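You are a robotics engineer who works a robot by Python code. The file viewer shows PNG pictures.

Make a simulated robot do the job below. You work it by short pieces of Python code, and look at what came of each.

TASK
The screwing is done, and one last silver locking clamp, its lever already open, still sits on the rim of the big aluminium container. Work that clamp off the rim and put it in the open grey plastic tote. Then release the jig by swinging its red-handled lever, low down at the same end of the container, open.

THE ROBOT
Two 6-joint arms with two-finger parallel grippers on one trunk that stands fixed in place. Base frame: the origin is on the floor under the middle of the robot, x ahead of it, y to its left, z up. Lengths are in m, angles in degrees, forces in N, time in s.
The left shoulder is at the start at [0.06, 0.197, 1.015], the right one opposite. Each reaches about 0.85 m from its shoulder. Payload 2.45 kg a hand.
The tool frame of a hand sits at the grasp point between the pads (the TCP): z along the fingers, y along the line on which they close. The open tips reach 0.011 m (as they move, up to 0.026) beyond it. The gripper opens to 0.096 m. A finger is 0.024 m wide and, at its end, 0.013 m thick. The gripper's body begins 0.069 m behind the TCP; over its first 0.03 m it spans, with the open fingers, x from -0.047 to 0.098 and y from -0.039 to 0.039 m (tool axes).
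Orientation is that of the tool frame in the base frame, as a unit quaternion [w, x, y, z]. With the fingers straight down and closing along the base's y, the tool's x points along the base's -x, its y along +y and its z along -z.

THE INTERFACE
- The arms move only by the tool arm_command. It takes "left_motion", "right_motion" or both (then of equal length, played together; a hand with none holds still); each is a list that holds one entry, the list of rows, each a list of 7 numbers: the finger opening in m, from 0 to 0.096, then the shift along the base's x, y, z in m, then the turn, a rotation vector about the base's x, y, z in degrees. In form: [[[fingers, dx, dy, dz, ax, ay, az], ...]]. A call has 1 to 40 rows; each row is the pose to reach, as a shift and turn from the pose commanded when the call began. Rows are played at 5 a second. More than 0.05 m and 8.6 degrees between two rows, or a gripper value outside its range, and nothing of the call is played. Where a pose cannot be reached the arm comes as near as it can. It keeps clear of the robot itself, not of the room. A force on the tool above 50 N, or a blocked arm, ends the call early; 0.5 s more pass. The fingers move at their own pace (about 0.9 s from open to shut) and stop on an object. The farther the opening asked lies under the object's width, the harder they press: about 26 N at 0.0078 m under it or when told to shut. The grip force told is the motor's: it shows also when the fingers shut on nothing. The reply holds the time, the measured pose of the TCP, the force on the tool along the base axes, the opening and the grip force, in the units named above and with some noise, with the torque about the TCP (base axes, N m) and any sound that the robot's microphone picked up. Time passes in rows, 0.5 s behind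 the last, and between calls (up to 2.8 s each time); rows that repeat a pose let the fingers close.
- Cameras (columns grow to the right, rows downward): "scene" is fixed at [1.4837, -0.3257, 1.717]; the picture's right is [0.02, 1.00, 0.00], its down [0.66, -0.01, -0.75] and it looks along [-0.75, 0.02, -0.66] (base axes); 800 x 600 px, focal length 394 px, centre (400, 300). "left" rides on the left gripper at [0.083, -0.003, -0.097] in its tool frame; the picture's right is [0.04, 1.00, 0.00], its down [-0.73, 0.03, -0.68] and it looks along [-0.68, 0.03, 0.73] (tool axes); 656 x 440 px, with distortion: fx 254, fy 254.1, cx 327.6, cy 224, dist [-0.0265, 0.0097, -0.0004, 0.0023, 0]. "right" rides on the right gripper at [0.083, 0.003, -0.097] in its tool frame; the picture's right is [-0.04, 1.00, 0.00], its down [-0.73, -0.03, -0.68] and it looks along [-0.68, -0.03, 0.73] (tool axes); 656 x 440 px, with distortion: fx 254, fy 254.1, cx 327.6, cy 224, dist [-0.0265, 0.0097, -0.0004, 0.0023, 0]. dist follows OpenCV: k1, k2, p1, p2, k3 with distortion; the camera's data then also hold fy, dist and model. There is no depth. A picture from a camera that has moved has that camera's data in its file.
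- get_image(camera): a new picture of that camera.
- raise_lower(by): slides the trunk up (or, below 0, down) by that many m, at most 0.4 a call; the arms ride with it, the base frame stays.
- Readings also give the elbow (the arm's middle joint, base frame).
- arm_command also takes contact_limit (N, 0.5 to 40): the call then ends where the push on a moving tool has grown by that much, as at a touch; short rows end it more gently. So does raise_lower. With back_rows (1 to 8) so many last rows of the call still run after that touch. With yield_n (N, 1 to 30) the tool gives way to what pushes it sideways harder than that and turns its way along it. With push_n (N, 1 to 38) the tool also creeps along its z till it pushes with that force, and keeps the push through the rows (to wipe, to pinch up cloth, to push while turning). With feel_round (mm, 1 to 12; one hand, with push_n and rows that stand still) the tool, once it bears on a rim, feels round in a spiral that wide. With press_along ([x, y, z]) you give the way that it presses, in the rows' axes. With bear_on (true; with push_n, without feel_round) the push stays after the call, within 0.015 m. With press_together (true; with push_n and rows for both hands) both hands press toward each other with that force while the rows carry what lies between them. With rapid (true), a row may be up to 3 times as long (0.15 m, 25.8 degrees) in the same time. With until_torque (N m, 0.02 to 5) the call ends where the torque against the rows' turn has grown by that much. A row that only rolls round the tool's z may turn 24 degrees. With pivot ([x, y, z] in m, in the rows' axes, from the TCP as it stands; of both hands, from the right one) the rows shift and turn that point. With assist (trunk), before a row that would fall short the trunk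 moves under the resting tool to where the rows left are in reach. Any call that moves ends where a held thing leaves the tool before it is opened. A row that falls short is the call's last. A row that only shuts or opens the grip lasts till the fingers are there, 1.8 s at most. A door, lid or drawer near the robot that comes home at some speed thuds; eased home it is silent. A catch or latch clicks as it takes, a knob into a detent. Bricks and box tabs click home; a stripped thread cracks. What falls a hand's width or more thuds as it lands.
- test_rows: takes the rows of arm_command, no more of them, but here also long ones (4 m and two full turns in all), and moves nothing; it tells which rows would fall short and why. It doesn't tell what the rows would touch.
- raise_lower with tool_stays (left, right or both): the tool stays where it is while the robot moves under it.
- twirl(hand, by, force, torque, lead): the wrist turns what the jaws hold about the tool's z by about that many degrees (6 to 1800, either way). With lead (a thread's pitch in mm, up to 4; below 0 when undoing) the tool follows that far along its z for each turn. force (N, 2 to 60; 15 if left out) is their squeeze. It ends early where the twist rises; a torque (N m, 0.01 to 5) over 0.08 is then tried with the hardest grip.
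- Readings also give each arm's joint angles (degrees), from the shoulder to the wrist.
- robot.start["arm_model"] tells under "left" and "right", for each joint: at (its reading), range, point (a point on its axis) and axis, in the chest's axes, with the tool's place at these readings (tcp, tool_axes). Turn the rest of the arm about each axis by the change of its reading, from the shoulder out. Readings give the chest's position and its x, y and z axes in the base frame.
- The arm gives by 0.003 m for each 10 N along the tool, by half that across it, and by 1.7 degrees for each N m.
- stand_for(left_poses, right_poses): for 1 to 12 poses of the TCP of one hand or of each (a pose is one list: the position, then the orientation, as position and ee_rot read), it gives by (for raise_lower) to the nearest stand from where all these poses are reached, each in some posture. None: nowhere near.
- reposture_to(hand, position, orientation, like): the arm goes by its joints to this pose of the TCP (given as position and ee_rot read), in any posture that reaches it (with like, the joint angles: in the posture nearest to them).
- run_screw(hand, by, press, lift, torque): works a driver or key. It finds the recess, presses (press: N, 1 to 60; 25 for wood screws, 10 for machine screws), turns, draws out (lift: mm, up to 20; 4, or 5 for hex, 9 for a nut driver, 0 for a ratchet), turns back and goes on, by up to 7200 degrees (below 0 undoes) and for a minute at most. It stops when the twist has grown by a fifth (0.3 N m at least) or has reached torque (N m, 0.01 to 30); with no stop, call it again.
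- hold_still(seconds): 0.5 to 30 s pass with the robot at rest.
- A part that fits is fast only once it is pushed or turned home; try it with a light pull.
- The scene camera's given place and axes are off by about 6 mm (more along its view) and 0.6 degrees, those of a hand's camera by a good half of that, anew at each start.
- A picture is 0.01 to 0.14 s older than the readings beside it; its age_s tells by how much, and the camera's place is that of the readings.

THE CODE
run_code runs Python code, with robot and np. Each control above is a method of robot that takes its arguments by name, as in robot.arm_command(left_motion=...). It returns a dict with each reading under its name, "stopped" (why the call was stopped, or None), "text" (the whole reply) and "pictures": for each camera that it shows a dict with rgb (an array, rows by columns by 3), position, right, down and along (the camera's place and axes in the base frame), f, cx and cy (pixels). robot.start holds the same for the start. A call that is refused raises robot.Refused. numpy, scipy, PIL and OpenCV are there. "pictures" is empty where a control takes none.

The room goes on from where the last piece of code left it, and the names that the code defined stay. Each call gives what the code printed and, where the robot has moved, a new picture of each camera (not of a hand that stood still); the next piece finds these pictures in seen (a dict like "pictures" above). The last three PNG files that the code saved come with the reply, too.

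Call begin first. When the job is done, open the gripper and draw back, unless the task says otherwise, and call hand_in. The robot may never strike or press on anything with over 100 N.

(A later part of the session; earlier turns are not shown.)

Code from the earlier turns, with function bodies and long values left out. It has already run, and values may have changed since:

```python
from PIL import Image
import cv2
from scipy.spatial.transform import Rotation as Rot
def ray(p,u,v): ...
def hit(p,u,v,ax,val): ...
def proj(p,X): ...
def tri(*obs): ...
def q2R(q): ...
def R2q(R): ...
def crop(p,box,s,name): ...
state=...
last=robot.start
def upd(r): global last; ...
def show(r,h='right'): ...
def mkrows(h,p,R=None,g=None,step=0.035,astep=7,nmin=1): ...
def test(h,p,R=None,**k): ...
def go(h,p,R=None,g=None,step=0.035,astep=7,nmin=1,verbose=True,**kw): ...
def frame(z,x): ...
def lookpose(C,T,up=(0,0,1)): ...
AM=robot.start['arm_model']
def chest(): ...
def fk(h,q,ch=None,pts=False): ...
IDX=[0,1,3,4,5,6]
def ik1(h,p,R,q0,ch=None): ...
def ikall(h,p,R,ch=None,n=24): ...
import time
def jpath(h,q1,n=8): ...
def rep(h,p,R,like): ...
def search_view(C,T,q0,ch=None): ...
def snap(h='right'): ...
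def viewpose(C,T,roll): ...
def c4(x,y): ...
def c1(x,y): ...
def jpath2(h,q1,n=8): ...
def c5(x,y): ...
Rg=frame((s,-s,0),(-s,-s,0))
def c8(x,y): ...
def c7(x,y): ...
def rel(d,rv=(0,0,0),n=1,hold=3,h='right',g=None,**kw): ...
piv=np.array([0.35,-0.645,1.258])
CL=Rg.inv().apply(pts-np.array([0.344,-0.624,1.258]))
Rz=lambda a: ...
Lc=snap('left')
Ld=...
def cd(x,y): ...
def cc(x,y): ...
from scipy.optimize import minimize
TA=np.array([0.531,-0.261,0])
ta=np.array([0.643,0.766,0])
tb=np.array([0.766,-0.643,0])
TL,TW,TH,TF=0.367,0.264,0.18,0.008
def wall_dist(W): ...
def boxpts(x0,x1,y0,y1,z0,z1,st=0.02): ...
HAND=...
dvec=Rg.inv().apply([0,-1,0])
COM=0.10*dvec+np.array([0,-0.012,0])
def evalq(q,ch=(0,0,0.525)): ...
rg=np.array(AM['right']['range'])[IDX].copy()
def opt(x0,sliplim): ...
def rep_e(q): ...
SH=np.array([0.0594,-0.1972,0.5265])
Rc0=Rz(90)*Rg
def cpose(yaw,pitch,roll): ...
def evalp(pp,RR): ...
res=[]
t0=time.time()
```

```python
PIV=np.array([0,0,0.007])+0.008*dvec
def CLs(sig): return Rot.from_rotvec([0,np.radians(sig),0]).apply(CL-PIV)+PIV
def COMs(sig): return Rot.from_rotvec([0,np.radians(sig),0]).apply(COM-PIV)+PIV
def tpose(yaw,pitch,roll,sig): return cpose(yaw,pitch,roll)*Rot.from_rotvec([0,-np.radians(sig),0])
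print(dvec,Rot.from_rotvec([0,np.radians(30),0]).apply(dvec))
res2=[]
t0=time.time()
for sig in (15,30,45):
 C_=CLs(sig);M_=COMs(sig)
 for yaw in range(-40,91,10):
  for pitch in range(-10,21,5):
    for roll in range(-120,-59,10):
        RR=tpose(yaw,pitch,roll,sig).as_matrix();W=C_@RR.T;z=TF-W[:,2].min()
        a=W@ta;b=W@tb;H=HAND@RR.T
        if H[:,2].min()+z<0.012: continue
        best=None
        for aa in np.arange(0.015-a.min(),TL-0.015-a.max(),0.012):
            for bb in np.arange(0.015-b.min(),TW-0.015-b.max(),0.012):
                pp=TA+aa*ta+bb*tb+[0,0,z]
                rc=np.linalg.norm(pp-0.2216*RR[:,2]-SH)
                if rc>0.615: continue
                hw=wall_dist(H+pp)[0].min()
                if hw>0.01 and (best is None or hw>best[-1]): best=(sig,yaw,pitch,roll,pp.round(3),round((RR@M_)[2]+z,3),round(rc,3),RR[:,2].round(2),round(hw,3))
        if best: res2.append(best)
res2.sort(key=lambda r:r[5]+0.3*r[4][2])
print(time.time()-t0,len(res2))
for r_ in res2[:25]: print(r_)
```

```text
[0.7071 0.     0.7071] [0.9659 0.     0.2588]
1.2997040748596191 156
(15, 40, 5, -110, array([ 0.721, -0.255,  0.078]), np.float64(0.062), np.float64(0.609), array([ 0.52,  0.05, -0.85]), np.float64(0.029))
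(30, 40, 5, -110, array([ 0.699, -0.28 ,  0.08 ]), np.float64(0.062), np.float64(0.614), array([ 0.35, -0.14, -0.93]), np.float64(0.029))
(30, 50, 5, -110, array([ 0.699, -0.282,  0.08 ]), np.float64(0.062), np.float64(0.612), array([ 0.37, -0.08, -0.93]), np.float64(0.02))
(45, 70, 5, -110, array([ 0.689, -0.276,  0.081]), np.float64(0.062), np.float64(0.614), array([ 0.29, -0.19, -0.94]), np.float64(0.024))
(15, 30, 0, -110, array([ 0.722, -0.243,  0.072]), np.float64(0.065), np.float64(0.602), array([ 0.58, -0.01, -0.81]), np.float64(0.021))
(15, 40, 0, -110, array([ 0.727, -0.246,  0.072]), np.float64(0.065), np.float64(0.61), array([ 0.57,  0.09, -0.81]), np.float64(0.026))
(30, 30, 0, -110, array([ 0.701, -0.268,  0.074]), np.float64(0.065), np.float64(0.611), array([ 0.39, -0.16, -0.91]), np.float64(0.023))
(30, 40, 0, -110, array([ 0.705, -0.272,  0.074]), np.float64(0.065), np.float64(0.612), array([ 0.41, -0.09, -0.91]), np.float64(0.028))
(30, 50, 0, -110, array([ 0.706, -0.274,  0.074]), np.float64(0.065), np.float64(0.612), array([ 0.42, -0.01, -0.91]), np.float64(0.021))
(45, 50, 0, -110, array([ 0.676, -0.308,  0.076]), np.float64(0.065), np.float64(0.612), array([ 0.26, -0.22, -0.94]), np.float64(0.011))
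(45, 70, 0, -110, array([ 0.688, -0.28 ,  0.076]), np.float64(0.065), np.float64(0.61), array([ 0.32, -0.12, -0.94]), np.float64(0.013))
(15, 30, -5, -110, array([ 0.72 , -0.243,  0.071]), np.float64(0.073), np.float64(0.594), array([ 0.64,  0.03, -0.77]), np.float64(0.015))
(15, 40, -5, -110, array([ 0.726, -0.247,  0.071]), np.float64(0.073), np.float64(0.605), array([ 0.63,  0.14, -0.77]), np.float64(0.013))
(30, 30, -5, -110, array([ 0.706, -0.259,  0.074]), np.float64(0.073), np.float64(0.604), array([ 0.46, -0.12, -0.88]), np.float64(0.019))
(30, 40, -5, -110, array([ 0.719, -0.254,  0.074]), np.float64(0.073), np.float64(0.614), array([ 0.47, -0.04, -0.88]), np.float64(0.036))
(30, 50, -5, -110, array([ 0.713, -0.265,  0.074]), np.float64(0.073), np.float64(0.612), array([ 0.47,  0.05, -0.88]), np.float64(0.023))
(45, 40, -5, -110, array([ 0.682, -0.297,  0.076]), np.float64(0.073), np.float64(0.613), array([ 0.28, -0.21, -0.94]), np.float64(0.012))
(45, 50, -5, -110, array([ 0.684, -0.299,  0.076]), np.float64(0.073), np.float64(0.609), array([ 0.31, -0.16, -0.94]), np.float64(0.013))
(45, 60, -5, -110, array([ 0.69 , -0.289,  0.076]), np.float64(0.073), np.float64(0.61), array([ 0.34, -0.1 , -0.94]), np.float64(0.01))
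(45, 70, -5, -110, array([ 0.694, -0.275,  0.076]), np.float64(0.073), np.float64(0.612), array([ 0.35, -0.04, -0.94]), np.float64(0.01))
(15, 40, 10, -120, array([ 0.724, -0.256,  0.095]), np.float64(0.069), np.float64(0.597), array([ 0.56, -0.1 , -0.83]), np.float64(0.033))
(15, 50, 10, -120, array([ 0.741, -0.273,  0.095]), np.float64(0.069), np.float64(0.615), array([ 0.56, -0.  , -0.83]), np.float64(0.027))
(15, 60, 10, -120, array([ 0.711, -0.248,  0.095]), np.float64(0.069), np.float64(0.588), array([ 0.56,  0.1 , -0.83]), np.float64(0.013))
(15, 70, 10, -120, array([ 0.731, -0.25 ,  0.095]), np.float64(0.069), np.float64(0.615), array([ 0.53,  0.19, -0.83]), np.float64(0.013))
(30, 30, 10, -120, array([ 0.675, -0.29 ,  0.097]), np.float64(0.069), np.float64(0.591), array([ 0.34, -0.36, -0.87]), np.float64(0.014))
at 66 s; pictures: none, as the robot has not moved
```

```python
yaw,tilt=-80,15
f=np.array([np.cos(np.radians(yaw)),np.sin(np.radians(yaw)),0])
Rl=frame(-np.cos(np.radians(tilt))*np.array([0,0,1.])+np.sin(np.radians(tilt))*f,-f)
go('left',[0.62,0.15,0.54],Rl)
r=robot.raise_lower(by=-0.012);upd(r);print(r['chest position'])
CL_up=CL.copy()
CL=Rg.inv().apply(Rot.from_rotvec([np.radians(-4.5),0,0]).apply(Rot.from_rotvec([np.radians(-5),0,0]).apply(Rg.apply(CL_up)+np.array([0.344,-0.624,1.258])-piv))+piv-np.array([0.344,-0.624,1.258]))
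from scipy.spatial.transform import Slerp
def checkpath(W,n=4,q=None):
    q=np.array(last['right_joint angles']) if q is None else q
    p0,R0_=state['right']['p'],state['right']['R']
    for (p1_,R1_) in W:
        sl=Slerp([0,1],Rot.concatenate([R0_,R1_]))
        for i in range(1,n+1):
            pp=p0+(np.array(p1_)-p0)*i/n;RR=sl(i/n);q,e=ik1('right',pp,RR,q);ev=evalp(pp,RR.as_matrix())
            print(pp.round(3),q.round(0),round(e,4),{k:round(float(v),3) for k,v in ev.items()})
        p0,R0_=np.array(p1_),R1_
        print()
W1=[([0.68,-0.24,0.55],cpose(-45,20,0)),([0.72,-0.21,0.47],cpose(-70,55,0)),([0.72,-0.22,0.45],cpose(-95,90,0)),([0.72,-0.24,0.42],cpose(-120,125,0)),([0.73,-0.26,0.36],cpose(48,40,-160))]
W2=[([0.735,-0.26,0.20],cpose(48,40,-155)),([0.73,-0.26,0.175],cpose(45,33,-140)),([0.722,-0.258,0.145],cpose(38,23,-115))]
checkpath(W1+W2,n=3)
```

```text
stopped: None | t 67.9
   position [0.6206, 0.1499, 0.545];   ee_rot [0.101, 0.638, 0.758, -0.087];   force [0.0, 0.1, 0.3];   torque [0.0, 0.02, 0.0];   gripper_width 0.0961;   gripper_force 0.0;   joint angles [-6.9, 46.4, 0.0, 49.7, -5.3, 82.1, -73.0];   elbow [0.3251, 0.2351, 0.7439];
[0.0002, 0.0004, 0.5288]
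[ 0.612 -0.277  0.661] [  9.   9.   0. 119. -25. -34. -85.] 0.0 {'low': 0.617, 'cw': 0.437, 'out': 0.028, 'hw': 0.427, 'hlow': 0.606, 'comz': 0.662, 'slip': 0.004, 'reach': 0.382}
[ 0.646 -0.259  0.606] [  5.  19.   0. 116. -11. -35. -93.] 0.0 {'low': 0.542, 'cw': 0.363, 'out': 0.041, 'hw': 0.376, 'hlow': 0.551, 'comz': 0.594, 'slip': 0.004, 'reach': 0.393}
[ 0.68 -0.24  0.55] [  3.  29.   0. 110.   0. -35. -96.] 0.0 {'low': 0.469, 'cw': 0.289, 'out': 0.052, 'hw': 0.328, 'hlow': 0.497, 'comz': 0.527, 'slip': 0.0, 'reach': 0.416}

[ 0.693 -0.23   0.523] [  -1.   33.    0.  106.   20.  -32. -100.] 0.0 {'low': 0.412, 'cw': 0.235, 'out': 0.043, 'hw': 0.304, 'hlow': 0.475, 'comz': 0.481, 'slip': 0.014, 'reach': 0.434}
[ 0.707 -0.22   0.497] [  -3.   37.    0.   99.   42.  -28. -107.] 0.0 {'low': 0.36, 'cw': 0.182, 'out': 0.029, 'hw': 0.282, 'hlow': 0.453, 'comz': 0.437, 'slip': 0.014, 'reach': 0.458}
[ 0.72 -0.21  0.47] [  -5.   42.    0.   91.   68.  -25. -119.] 0.0 {'low': 0.304, 'cw': 0.124, 'out': 0.006, 'hw': 0.262, 'hlow': 0.428, 'comz': 0.395, 'slip': -0.0, 'reach': 0.488}

[ 0.72  -0.213  0.463] [  -4.   42.    0.   88.   80.  -23. -117.] 0.0 {'low': 0.271, 'cw': 0.1, 'out': -0.02, 'hw': 0.251, 'hlow': 0.425, 'comz': 0.376, 'slip': 0.014, 'reach': 0.496}
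[ 0.72  -0.217  0.457] [  -3.   43.    0.   86.   92.  -21. -116.] 0.0 {'low': 0.247, 'cw': 0.096, 'out': -0.049, 'hw': 0.247, 'hlow': 0.424, 'comz': 0.361, 'slip': 0.014, 'reach': 0.504}
[ 0.72 -0.22  0.45] [  -2.   43.    0.   84.  106.  -20. -117.] 0.0 {'low': 0.232, 'cw': 0.107, 'out': -0.044, 'hw': 0.249, 'hlow': 0.423, 'comz': 0.35, 'slip': 0.0, 'reach': 0.511}

[ 0.72  -0.227  0.44 ] [  0.  43.   0.  87.  89. -15. -87.] 0.0 {'low': 0.221, 'cw': 0.095, 'out': -0.028, 'hw': 0.231, 'hlow': 0.407, 'comz': 0.34, 'slip': 0.014, 'reach': 0.501}
[ 0.72  -0.233  0.43 ] [  2.  44.   0.  90.  60. -13. -45.] 0.0 {'low': 0.22, 'cw': 0.088, 'out': -0.02, 'hw': 0.217, 'hlow': 0.392, 'comz': 0.333, 'slip': 0.014, 'reach': 0.491}
[ 0.72 -0.24  0.42] [  4.  44.   0.  92.  32. -16.  -5.] 0.0 {'low': 0.227, 'cw': 0.091, 'out': -0.02, 'hw': 0.208, 'hlow': 0.378, 'comz': 0.331, 'slip': -0.0, 'reach': 0.482}

[ 0.723 -0.247  0.4  ] [  4.  47.   0.  91.  39. -19.  -1.] 0.0 {'low': 0.211, 'cw': 0.094, 'out': -0.022, 'hw': 0.198, 'hlow': 0.356, 'comz': 0.316, 'slip': -0.037, 'reach': 0.487}
[ 0.727 -0.253  0.38 ] [  4.  50.   0.  88.  47. -21.   2.] 0.0 {'low': 0.197, 'cw': 0.09, 'out': -0.025, 'hw': 0.189, 'hlow': 0.335, 'comz': 0.301, 'slip': -0.079, 'reach': 0.495}
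[ 0.73 -0.26  0.36] [  4.  53.   0.  85.  55. -22.   5.] 0.0 {'low': 0.183, 'cw': 0.074, 'out': -0.032, 'hw': 0.172, 'hlow': 0.315, 'comz': 0.287, 'slip': -0.126, 'reach': 0.505}

[ 0.732 -0.26   0.307] [  6.  60.   0.  82.  49. -23.  12.] 0.0 {'low': 0.129, 'cw': 0.054, 'out': -0.034, 'hw': 0.129, 'hlow': 0.262, 'comz': 0.234, 'slip': -0.136, 'reach': 0.515}
[ 0.733 -0.26   0.253] [  8.  67.   0.  77.  45. -24.  17.] 0.0 {'low': 0.075, 'cw': 0.036, 'out': -0.036, 'hw': 0.086, 'hlow': 0.208, 'comz': 0.181, 'slip': -0.146, 'reach': 0.529}
[ 0.735 -0.26   0.2  ] [  9.  75.   0.  70.  43. -23.  19.] 0.0 {'low': 0.021, 'cw': 0.038, 'out': -0.038, 'hw': 0.043, 'hlow': 0.155, 'comz': 0.127, 'slip': -0.155, 'reach': 0.548}

[ 0.733 -0.26   0.192] [  9.  76.   0.  68.  50. -21.  18.] 0.0 {'low': 0.017, 'cw': 0.044, 'out': -0.044, 'hw': 0.047, 'hlow': 0.147, 'comz': 0.122, 'slip': -0.191, 'reach': 0.552}
[ 0.732 -0.26   0.183] [ 10.  76.   0.  66.  58. -19.  16.] 0.0 {'low': 0.013, 'cw': 0.051, 'out': -0.051, 'hw': 0.051, 'hlow': 0.14, 'comz': 0.118, 'slip': -0.225, 'reach': 0.558}
[ 0.73  -0.26   0.175] [ 10.  77.   0.  64.  67. -18.  12.] 0.0 {'low': 0.009, 'cw': 0.049, 'out': -0.049, 'hw': 0.051, 'hlow': 0.133, 'comz': 0.113, 'slip': -0.259, 'reach': 0.563}

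[ 0.727 -0.259  0.165] [ 11.  79.   0.  61.  88. -15.   0.] 0.0 {'low': 0.008, 'cw': 0.04, 'out': -0.04, 'hw': 0.051, 'hlow': 0.122, 'comz': 0.109, 'slip': -0.313, 'reach': 0.571}
[ 0.725 -0.259  0.155] [ 12.  80.   0.  57. 114. -14. -18.] 0.0 {'low': 0.009, 'cw': 0.029, 'out': -0.029, 'hw': 0.051, 'hlow': 0.113, 'comz': 0.105, 'slip': -0.361, 'reach': 0.579}
[ 0.722 -0.258  0.145] [ 13.  82.   0.  52. 140. -15. -35.] 0.0 {'low': 0.01, 'cw': 0.019, 'out': -0.019, 'hw': 0.053, 'hlow': 0.105, 'comz': 0.101, 'slip': -0.4, 'reach': 0.587}
at 69 s; pictures: scene, right, left
```

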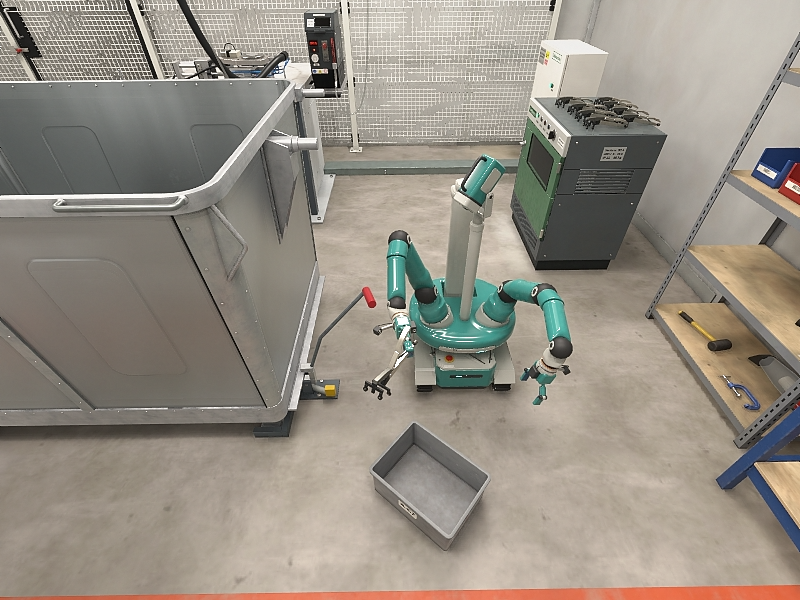

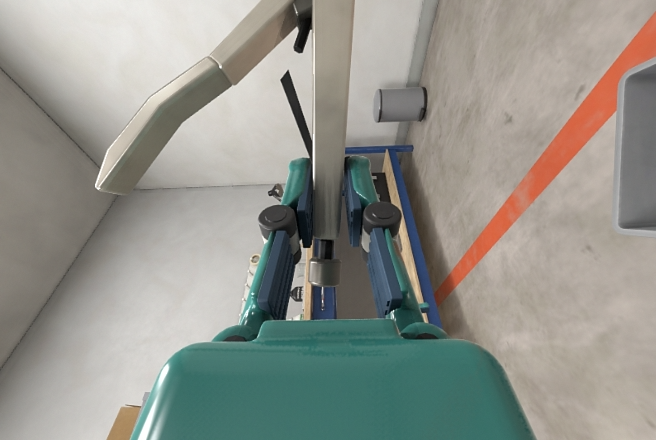

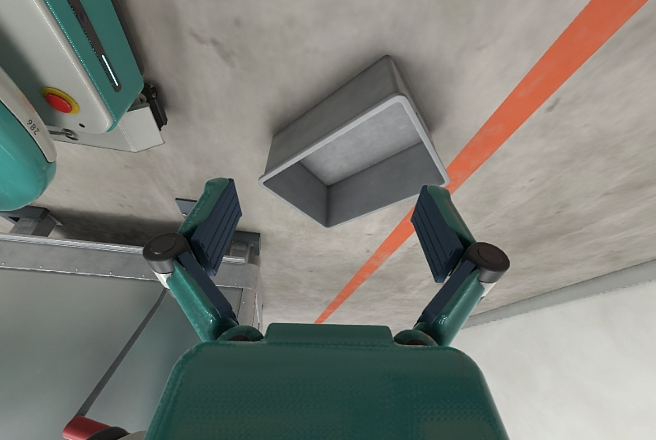

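```python
for pp,RR in W1[:3]:
    r=go('right',pp,RR,step=0.015,astep=2.5)
    if r['stopped']: break
Lv=snap('left')
```

```text
stopped: None | t 72.1
   position [0.6801, -0.2396, 0.5478];   ee_rot [0.492, -0.492, 0.615, -0.371];   force [-0.3, 0.0, -4.4];   torque [0.3, 0.41, -0.03];   gripper_width 0.0158;   gripper_force 25.9;   joint angles [2.8, 28.5, 0.0, 110.1, 0.8, -34.9, -96.8];   elbow [0.2498, -0.3006, 0.7876];
stopped: None | t 76.8
   position [0.7229, -0.2123, 0.4716];   ee_rot [0.408, -0.267, 0.847, -0.21];   force [0.1, -0.5, -5.8];   torque [0.28, 0.16, 0.0];   gripper_width 0.0158;   gripper_force 25.8;   joint angles [-4.7, 41.5, 0.0, 90.3, 69.4, -24.7, -121.1];   elbow [0.3088, -0.2545, 0.747];
stopped: None | t 81.0
   position [0.7182, -0.2177, 0.4497];   ee_rot [0.382, 0.042, 0.923, -0.018];   force [-0.8, -0.9, -4.8];   torque [0.06, 0.06, 0.02];   gripper_width 0.0158;   gripper_force 26.1;   joint angles [-2.3, 42.8, 0.0, 84.5, 105.2, -20.0, -115.5];   elbow [0.3102, -0.2636, 0.7417];
at 81 s; pictures: scene, right
```

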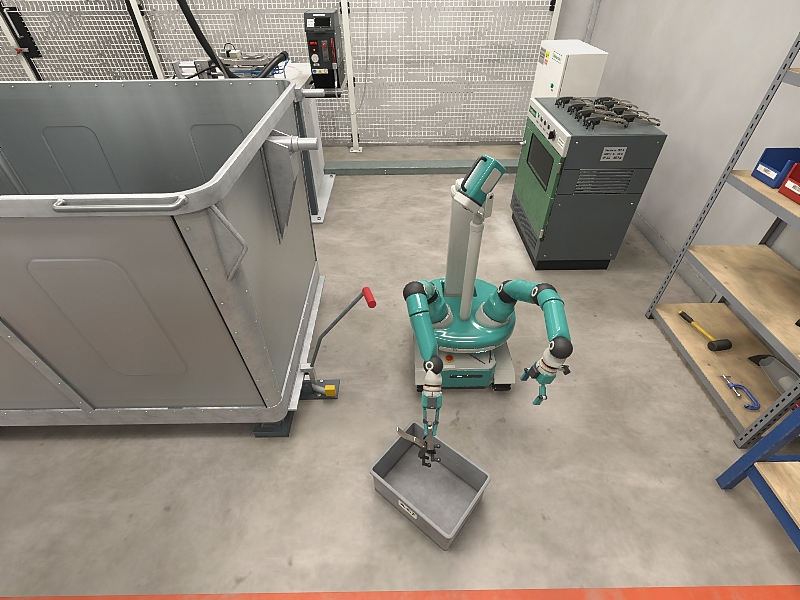

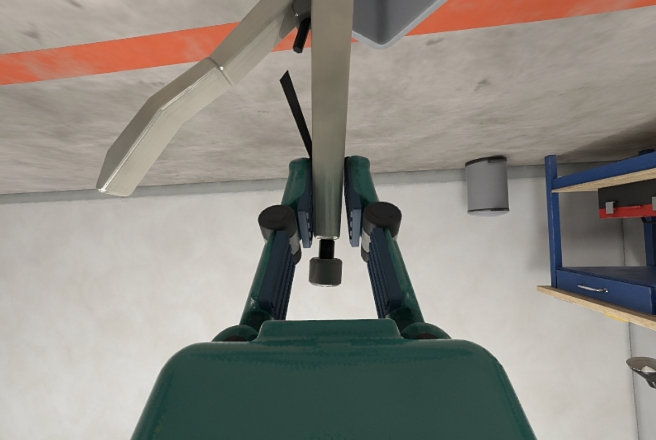

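```python
for pp,RR in W1[3:]:
    r=go('right',pp,RR,step=0.015,astep=2.0)
    if r['stopped']: break
Lv=snap('left')
def overlay(pic,name,box=None,s=2,extra=None):
    im=pic['rgb'].copy()
    if box is None: box=(0,0,im.shape[1],im.shape[0])
    im=cv2.resize(im[box[1]:box[3],box[0]:box[2]],None,fx=s,fy=s,interpolation=cv2.INTER_CUBIC)
    P_=state['right']['p']+state['right']['R'].apply(CL)
    T_=[TA+a*ta+b*tb+[0,0,z] for a in (0,TL) for b in (0,TW) for z in (TF,TH)]
    for X,c in ((P_,(255,0,0)),(np.array(T_),(0,255,0))):
        for u,v in proj(pic,X):
            cv2.circle(im,(int((u+.5-box[0])*s),int((v+.5-box[1])*s)),2,c,-1)
    Image.fromarray(im).save(name)
overlay(Lv,'a.png',(200,30,500,350),3)
overlay(robot.get_image(camera='scene')['pictures']['scene'],'b.png',(340,340,540,570),4.5)
```

```text
stopped: None | t 86.4
   position [0.7206, -0.2423, 0.4193];   ee_rot [0.423, 0.337, 0.823, 0.175];   force [-0.3, 0.5, -4.8];   torque [-0.18, 0.16, -0.03];   gripper_width 0.0158;   gripper_force 25.6;   joint angles [4.2, 43.8, 0.0, 92.3, 32.3, -14.8, -5.6];   elbow [0.3148, -0.289, 0.7272];
stopped: None | t 90.3
   position [0.7267, -0.2578, 0.3612];   ee_rot [0.373, 0.591, 0.686, 0.203];   force [0.1, 0.9, -4.6];   torque [-0.26, 0.24, 0.01];   gripper_width 0.0158;   gripper_force 25.6;   joint angles [3.6, 52.4, 0.0, 86.3, 55.3, -23.2, 5.5];   elbow [0.3443, -0.2735, 0.6884];
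at 90 s; pictures: scene, right, a.png, b.png
```

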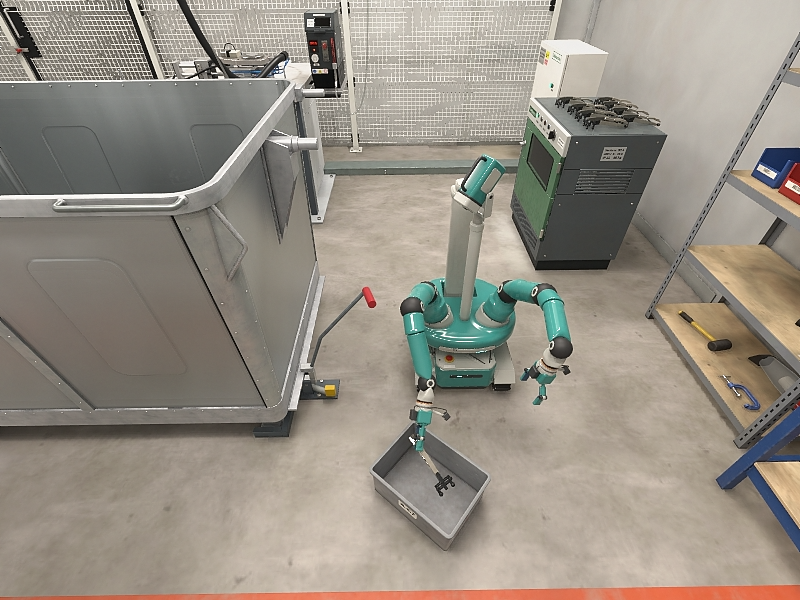

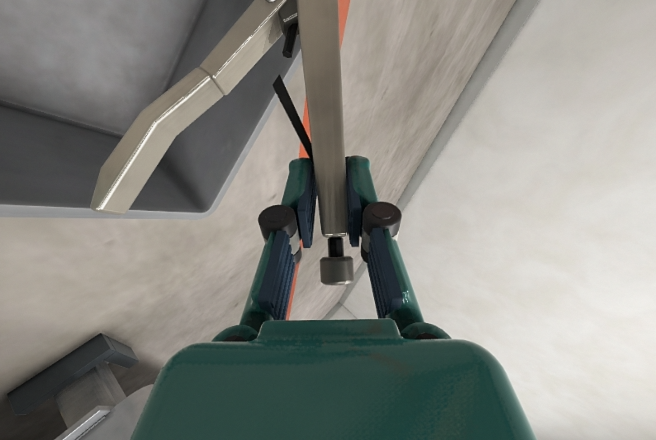

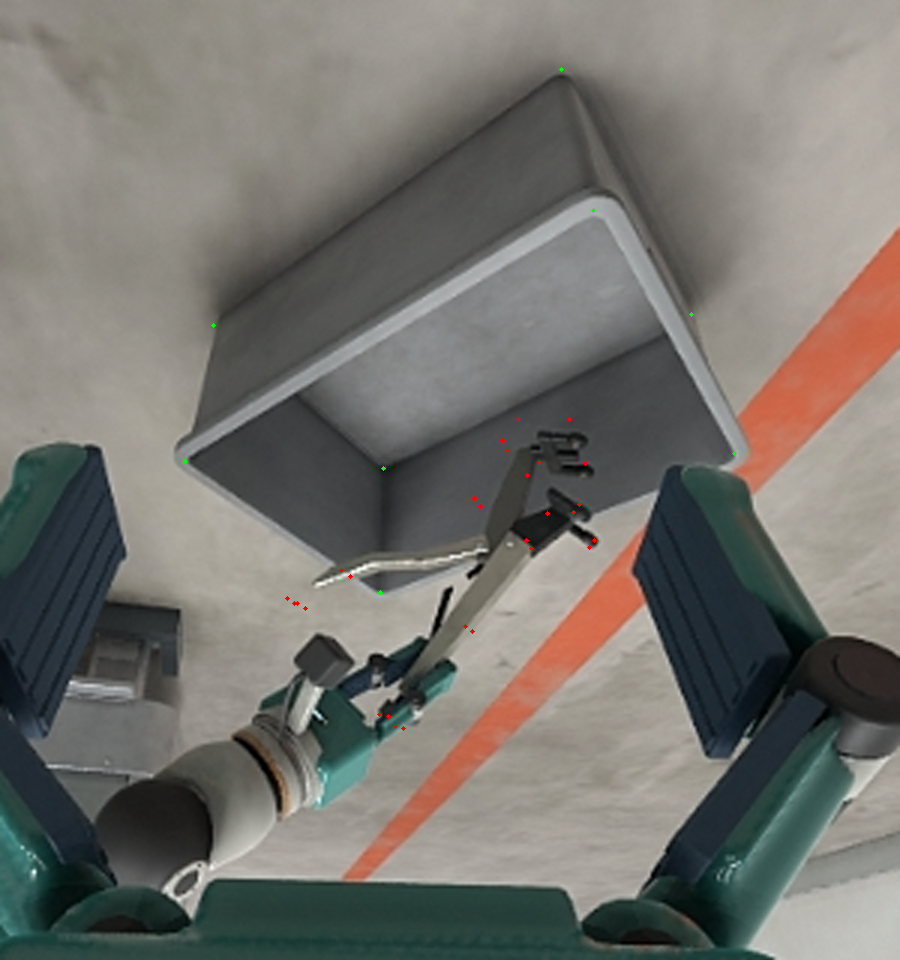

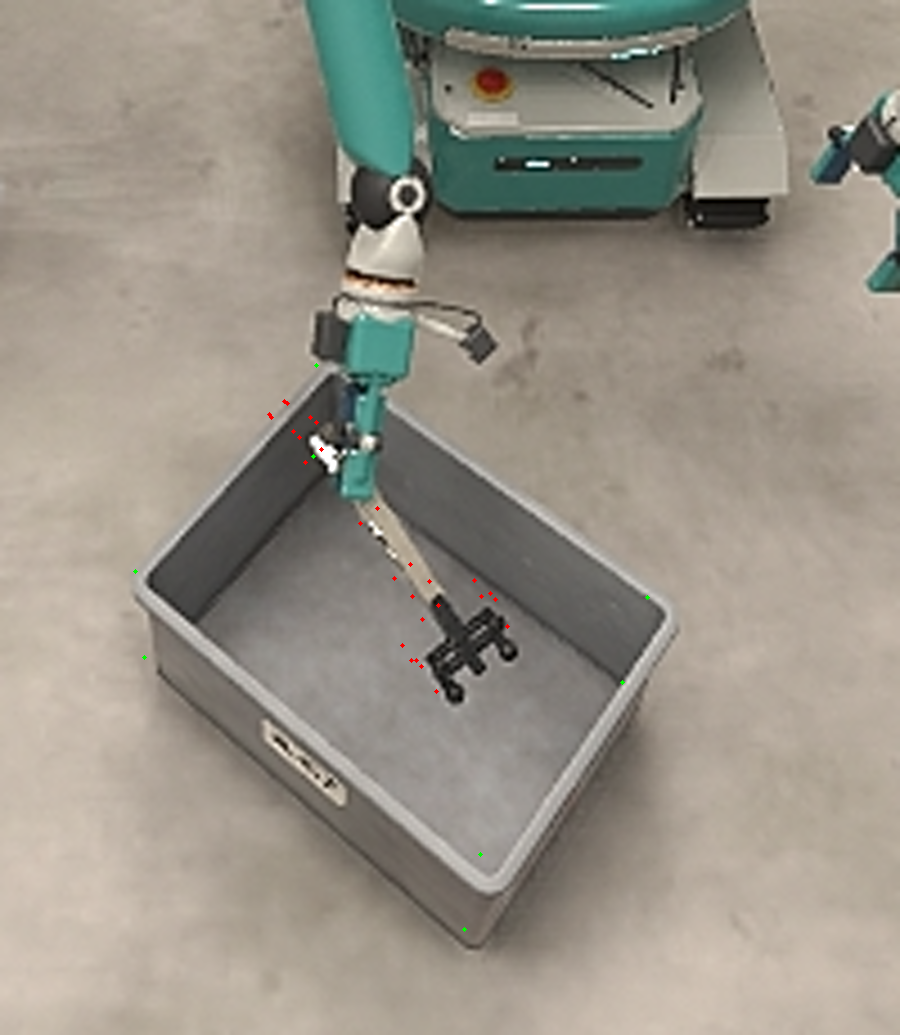

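```python
pts=[]
for x in (0.341,0.359):
    pts+=[(x,-0.589,1.25),(x,-0.589,1.266),(x,-0.758,1.25),(x,-0.622,1.378),(x,-0.622,1.368),(x,-0.665,1.355),(x,-0.815,1.311),(x,-0.765,1.302),(x,-0.68,1.25)]
for x in (0.308,0.388):
    pts+=[(x,-0.793,1.222),(x,-0.786,1.222),(x,-0.793,1.266),(x,-0.826,1.297),(x,-0.843,1.264)]
pts=np.array(pts)+[0,-0.002,0]
CL=Rg.inv().apply(Rot.from_rotvec([np.radians(-1.5),0,0]).apply(pts-piv)+piv-np.array([0.344,-0.624,1.258]))
overlay(Lv,'a.png',(200,30,500,350),3)
qc=np.array([13,82,0,52,120,-15,-25.])
res2=[]
t0=time.time()
for sig in (0,10,20):
 C_=CLs(sig);M_=COMs(sig)
 for yaw in range(10,61,10):
  for pitch in range(0,26,5):
    for roll in range(-130,-99,10):
        Ro=tpose(yaw,pitch,roll,sig);RR=Ro.as_matrix();W=C_@RR.T;z=TF-W[:,2].min()
        a=W@ta;b=W@tb;H=HAND@RR.T
        best=None
        for aa in np.arange(0.02-a.min(),TL-0.02-a.max(),0.012):
            for bb in np.arange(0.02-b.min(),TW-0.02-b.max(),0.012):
                pp=TA+aa*ta+bb*tb+[0,0,z]
                rc=np.linalg.norm(pp-0.2216*RR[:,2]-SH)
                if rc>0.612: continue
                hw=wall_dist(H+pp)[0].min()
                if hw>0.015 and (best is None or hw>best[-1]): best=(sig,yaw,pitch,roll,pp.round(3),float(round((RR@M_)[2]+z,3)),float(round(rc,3)),RR[:,2].round(2),float(round(hw,3)))
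        if best: res2.append(best)
res2.sort(key=lambda r:r[5]+0.3*r[4][2])
for r_ in res2[:30]:
    q,e=ik1('right',r_[4],tpose(*r_[1:4],r_[0]),qc);print(r_,q.round(0),round(e,4))
```

```text
(20, 30, 0, -110, array([ 0.721, -0.251,  0.068]), 0.06, 0.611, array([ 0.52, -0.06, -0.85]), 0.026) [ 14.  97.   0.  36. 129. -16.  -9.] 0.0
(20, 40, 0, -110, array([ 0.716, -0.263,  0.068]), 0.06, 0.609, array([ 0.52,  0.03, -0.85]), 0.016) [ 17.  95.   0.  37. 155. -13. -44.] 0.0
(20, 50, 0, -110, array([ 0.714, -0.248,  0.068]), 0.06, 0.61, array([ 0.51,  0.12, -0.85]), 0.023) [ 16.  94.   0.  40. 164. -13. -61.] 0.0086
(20, 20, 5, -100, array([ 0.703, -0.251,  0.08 ]), 0.066, 0.612, array([ 0.38, -0.03, -0.93]), 0.021) [ 13.  94.   0.  35. 147. -27. -13.] 0.0
(10, 30, 5, -110, array([ 0.722, -0.252,  0.084]), 0.069, 0.598, array([ 0.58,  0.01, -0.82]), 0.025) [ 15.  92.   0.  46. 120.  -7.  -1.] 0.0
(20, 30, 5, -110, array([ 0.715, -0.26 ,  0.085]), 0.069, 0.608, array([ 0.46, -0.1 , -0.89]), 0.03) [ 13.  93.   0.  38. 131. -22. -11.] 0.0
(20, 40, 5, -110, array([ 0.717, -0.263,  0.085]), 0.069, 0.61, array([ 0.46, -0.01, -0.89]), 0.035) [ 15.  93.   0.  37. 147. -20. -37.] 0.0
(20, 50, 5, -110, array([ 0.707, -0.256,  0.085]), 0.069, 0.603, array([ 0.46,  0.07, -0.89]), 0.023) [ 16.  91.   0.  42. 159. -17. -58.] 0.0
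(20, 60, 5, -110, array([ 0.712, -0.245,  0.085]), 0.069, 0.612, array([ 0.44,  0.15, -0.89]), 0.021) [ 15.  92.   0.  40. 164. -19. -71.] 0.0108
(20, 40, 5, -120, array([ 0.729, -0.272,  0.089]), 0.071, 0.605, array([ 0.56, -0.12, -0.82]), 0.037) [ 14.  93.   0.  41. 107. -15.  -1.] 0.0
(20, 50, 5, -120, array([ 0.71 , -0.258,  0.089]), 0.071, 0.585, array([ 0.57, -0.02, -0.82]), 0.022) [15. 88.  0. 53. 84. -8. 14.] 0.0
(20, 60, 5, -120, array([ 0.733, -0.263,  0.089]), 0.071, 0.61, array([ 0.57,  0.08, -0.82]), 0.017) [ 17.  93.   0.  38. 164. -11. -76.] 0.0043
(20, 40, 0, -120, array([ 0.728, -0.273,  0.084]), 0.075, 0.599, array([ 0.62, -0.08, -0.78]), 0.025) [16. 92.  0. 45. 83. -9. 24.] 0.0
(20, 50, 0, -120, array([ 0.735, -0.265,  0.084]), 0.075, 0.606, array([ 0.62,  0.03, -0.78]), 0.024) [ 17.  94.   0.  39. 151.  -6. -53.] 0.0
(10, 20, 10, -100, array([ 0.718, -0.234,  0.095]), 0.074, 0.607, array([ 0.45,  0.01, -0.89]), 0.022) [ 12.  92.   0.  39. 148. -21. -13.] 0.0
(10, 30, 10, -100, array([ 0.717, -0.247,  0.095]), 0.074, 0.611, array([ 0.44,  0.09, -0.89]), 0.033) [ 15.  92.   0.  36. 164. -23. -40.] 0.001
(20, 20, 10, -100, array([ 0.689, -0.27 ,  0.097]), 0.074, 0.607, array([ 0.3 , -0.06, -0.95]), 0.017) [ 13.  90.   0.  39. 145. -32. -13.] 0.0
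(0, 30, 10, -110, array([ 0.713, -0.246,  0.099]), 0.077, 0.579, array([ 0.62,  0.08, -0.78]), 0.021) [ 17.  87.   0.  56. 164.   3. -48.] 0.0033
(10, 30, 10, -110, array([ 0.723, -0.252,  0.101]), 0.077, 0.601, array([ 0.51, -0.03, -0.86]), 0.034) [ 13.  90.   0.  44. 132. -15. -13.] 0.0
(10, 40, 10, -110, array([ 0.727, -0.272,  0.101]), 0.077, 0.609, array([ 0.51,  0.06, -0.86]), 0.027) [ 17.  91.   0.  38. 164. -18. -56.] 0.0008
(20, 30, 10, -110, array([ 0.709, -0.269,  0.102]), 0.077, 0.607, array([ 0.39, -0.13, -0.91]), 0.039) [ 12.  91.   0.  39. 132. -28. -14.] 0.0
(20, 40, 10, -110, array([ 0.709, -0.255,  0.102]), 0.077, 0.604, array([ 0.4 , -0.06, -0.91]), 0.041) [ 12.  90.   0.  42. 138. -25. -27.] 0.0
(20, 50, 10, -110, array([ 0.708, -0.255,  0.102]), 0.077, 0.604, array([ 0.41,  0.01, -0.91]), 0.039) [ 13.  89.   0.  42. 149. -23. -48.] 0.0
(20, 60, 10, -110, array([ 0.713, -0.244,  0.102]), 0.077, 0.609, array([ 0.4 ,  0.08, -0.91]), 0.038) [ 14.  91.   0.  37. 162. -26. -70.] 0.0
(20, 40, 5, -130, array([ 0.73 , -0.273,  0.099]), 0.079, 0.59, array([ 0.65, -0.21, -0.73]), 0.024) [ 13.  91.   0.  50.  57. -21.  45.] 0.0
(20, 50, 5, -130, array([ 0.746, -0.289,  0.099]), 0.079, 0.603, array([ 0.68, -0.1 , -0.73]), 0.02) [16. 93.  0. 42. 63. -9. 29.] 0.0
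(10, 30, 10, -120, array([ 0.695, -0.275,  0.104]), 0.079, 0.564, array([ 0.59, -0.13, -0.8 ]), 0.016) [ 15.  84.   0.  63.  53. -17.  59.] 0.0
(10, 40, 10, -120, array([ 0.73 , -0.274,  0.104]), 0.079, 0.595, array([ 0.6 , -0.03, -0.8 ]), 0.025) [ 16.  89.   0.  48. 104.  -7.  -2.] 0.0
(20, 30, 10, -120, array([ 0.711, -0.255,  0.105]), 0.079, 0.596, array([ 0.47, -0.25, -0.85]), 0.016) [  9.  90.   0.  47. 100. -27.  16.] 0.0
(20, 40, 10, -120, array([ 0.73 , -0.273,  0.105]), 0.079, 0.607, array([ 0.51, -0.17, -0.85]), 0.05) [ 12.  92.   0.  39. 116. -22. -12.] 0.0
at 90 s; pictures: a.png
```

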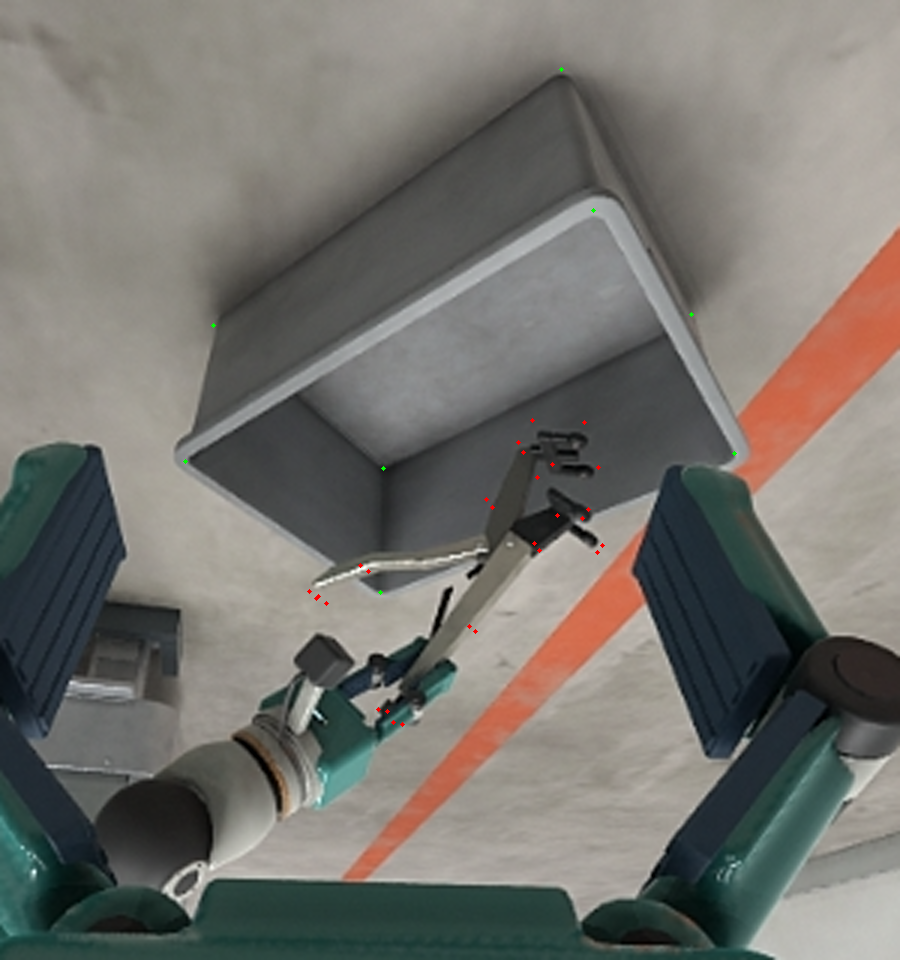

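```python
Rf=tpose(33,2,-110,20)
print((Rf*Rc0.inv()).as_euler('ZYX',degrees=True))
W2=[([0.735,-0.26,0.205],cpose(48,40,-155)),([0.73,-0.26,0.18],cpose(41,33,-138)),([0.719,-0.256,0.142],Rf)]
checkpath(W2,n=3)
r=go('right',[0.733,-0.26,0.27],cpose(48,40,-157),step=0.015,astep=2)
r=go('right',*W2[0],step=0.01,astep=2,contact_limit=4)
Lv=snap('left')
overlay(Lv,'a.png',(200,30,500,350),3)
```

```text
[  25.8148   20.7317 -111.4369]
[ 0.729 -0.259  0.309] [  6.  59.   0.  83.  49. -24.  13.] 0.0 {'low': 0.135, 'cw': 0.063, 'out': -0.053, 'hw': 0.13, 'hlow': 0.264, 'comz': 0.236, 'slip': -0.135, 'reach': 0.512}
[ 0.732 -0.259  0.257] [  7.  66.   0.  78.  45. -24.  17.] 0.0 {'low': 0.082, 'cw': 0.053, 'out': -0.053, 'hw': 0.089, 'hlow': 0.212, 'comz': 0.184, 'slip': -0.145, 'reach': 0.527}
[ 0.735 -0.26   0.205] [  9.  74.   0.  71.  44. -23.  19.] 0.0 {'low': 0.03, 'cw': 0.05, 'out': -0.05, 'hw': 0.047, 'hlow': 0.16, 'comz': 0.132, 'slip': -0.155, 'reach': 0.546}

[ 0.733 -0.26   0.197] [  9.  75.   0.  69.  54. -22.  16.] 0.0 {'low': 0.025, 'cw': 0.046, 'out': -0.046, 'hw': 0.052, 'hlow': 0.152, 'comz': 0.128, 'slip': -0.195, 'reach': 0.552}
[ 0.732 -0.26   0.188] [  9.  76.   0.  66.  65. -21.  12.] 0.0 {'low': 0.021, 'cw': 0.041, 'out': -0.041, 'hw': 0.059, 'hlow': 0.145, 'comz': 0.123, 'slip': -0.233, 'reach': 0.559}
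[ 0.73 -0.26  0.18] [  9.  77.   0.  63.  78. -20.   7.] 0.0 {'low': 0.018, 'cw': 0.037, 'out': -0.037, 'hw': 0.058, 'hlow': 0.138, 'comz': 0.118, 'slip': -0.269, 'reach': 0.566}

[ 0.726 -0.259  0.167] [  9.  79.   0.  60.  92. -18.   5.] 0.0 {'low': 0.017, 'cw': 0.031, 'out': -0.031, 'hw': 0.06, 'hlow': 0.125, 'comz': 0.113, 'slip': -0.328, 'reach': 0.572}
[ 0.723 -0.257  0.155] [ 10.  80.   0.  57. 107. -17.   1.] 0.0 {'low': 0.017, 'cw': 0.025, 'out': -0.025, 'hw': 0.061, 'hlow': 0.113, 'comz': 0.108, 'slip': -0.378, 'reach': 0.579}
[ 0.719 -0.256  0.142] [ 12.  82.   0.  54. 124. -16.  -4.] 0.0 {'low': 0.017, 'cw': 0.02, 'out': -0.02, 'hw': 0.051, 'hlow': 0.103, 'comz': 0.102, 'slip': -0.418, 'reach': 0.584}

stopped: None | t 92.2
   position [0.733, -0.261, 0.2713];   ee_rot [0.358, 0.609, 0.68, 0.197];   force [-0.2, -0.1, -5.2];   torque [-0.19, 0.21, 0.01];   gripper_width 0.0158;   gripper_force 26.4;   joint angles [7.1, 64.2, 0.0, 79.0, 46.6, -23.6, 14.9];   elbow [0.3738, -0.2757, 0.6211];
stopped: None | t 96.3
   position [0.7384, -0.2595, 0.2046];   ee_rot [0.347, 0.624, 0.672, 0.196];   force [1.1, 0.0, -5.2];   torque [-0.22, 0.21, 0.01];   gripper_width 0.0158;   gripper_force 25.5;   joint angles [9.0, 73.8, 0.0, 70.6, 44.2, -23.3, 18.4];   elbow [0.3888, -0.2672, 0.5657];
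at 96 s; pictures: scene, right, a.png
```

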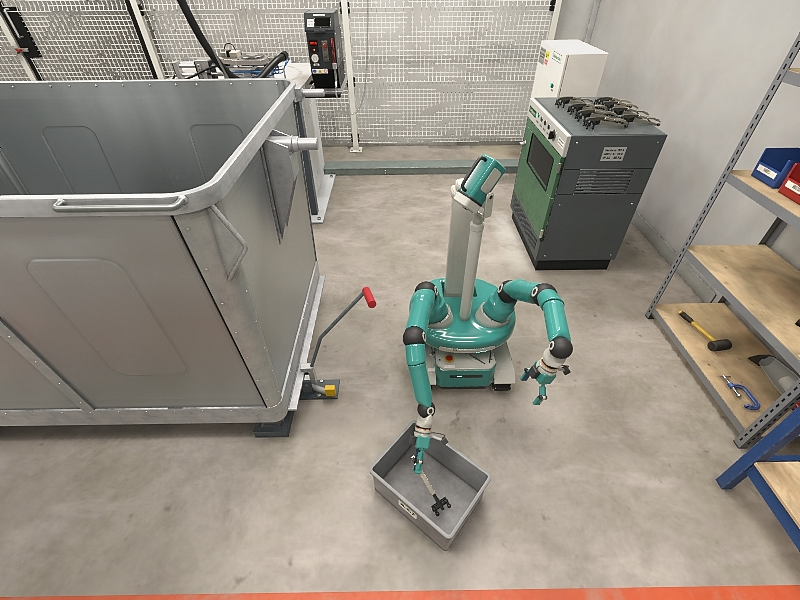

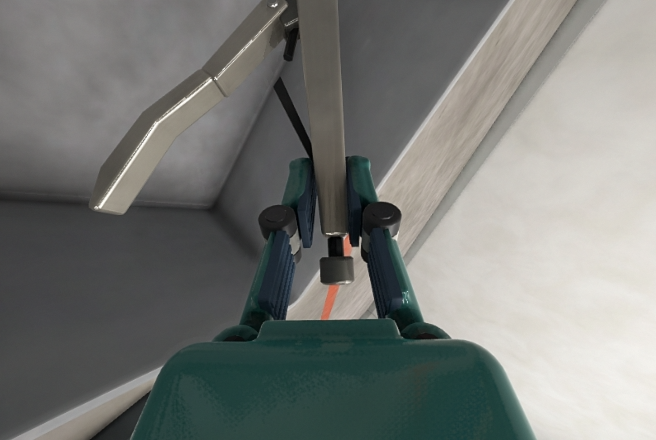

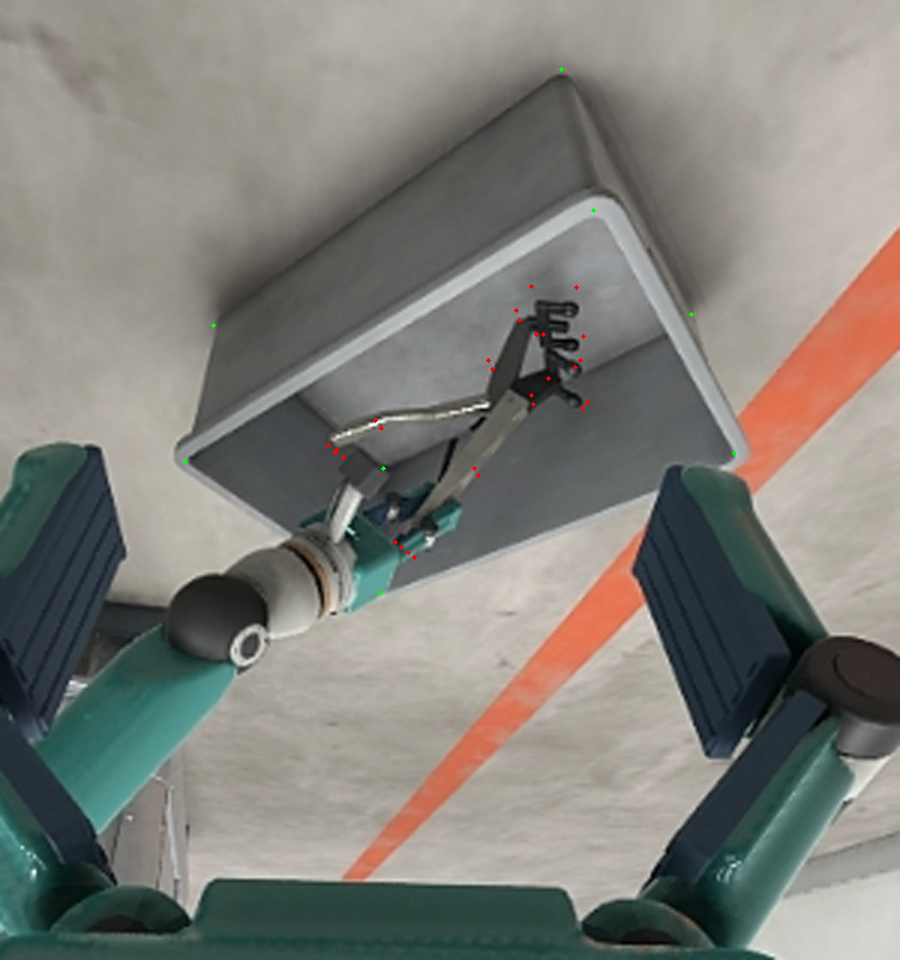

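```python
r=go('right',[0.727,-0.259,0.176],W2[1][1],step=0.005,astep=1.5,contact_limit=4)
if not r['stopped']:
    r=go('right',[0.716,-0.254,0.14],Rf,step=0.005,astep=1.5,contact_limit=4)
r=rel((0,0,0),hold=4)
Lv=snap('left')
overlay(Lv,'a.png',(200,30,500,350),3)
crop(robot.get_image(camera='scene')['pictures']['scene'],(350,390,510,560),6,'b.png')
```

```text
stopped: stopped in row 14 (right hand): the force on the tool changed by as much as was asked; the commanded pose now lies on the row's line, as far along as the tool got | t 99.6
   position [0.7284, -0.2614, 0.1841];   ee_rot [0.28, 0.733, 0.586, 0.204];   force [-1.4, -0.3, -2.4];   torque [-0.13, 0.01, 0.02];   gripper_width 0.0158;   gripper_force 25.8;   joint angles [8.9, 75.7, 0.0, 66.6, 65.6, -20.5, 14.2];   elbow [0.3884, -0.2612, 0.5584];
None p [0.7292, -0.2592, 0.1839] F [-0.58, -0.08, -2.2] T [-0.12, -0.01, 0.04] w 0.0158 []
at 101 s; pictures: scene, right, a.png, b.png
```

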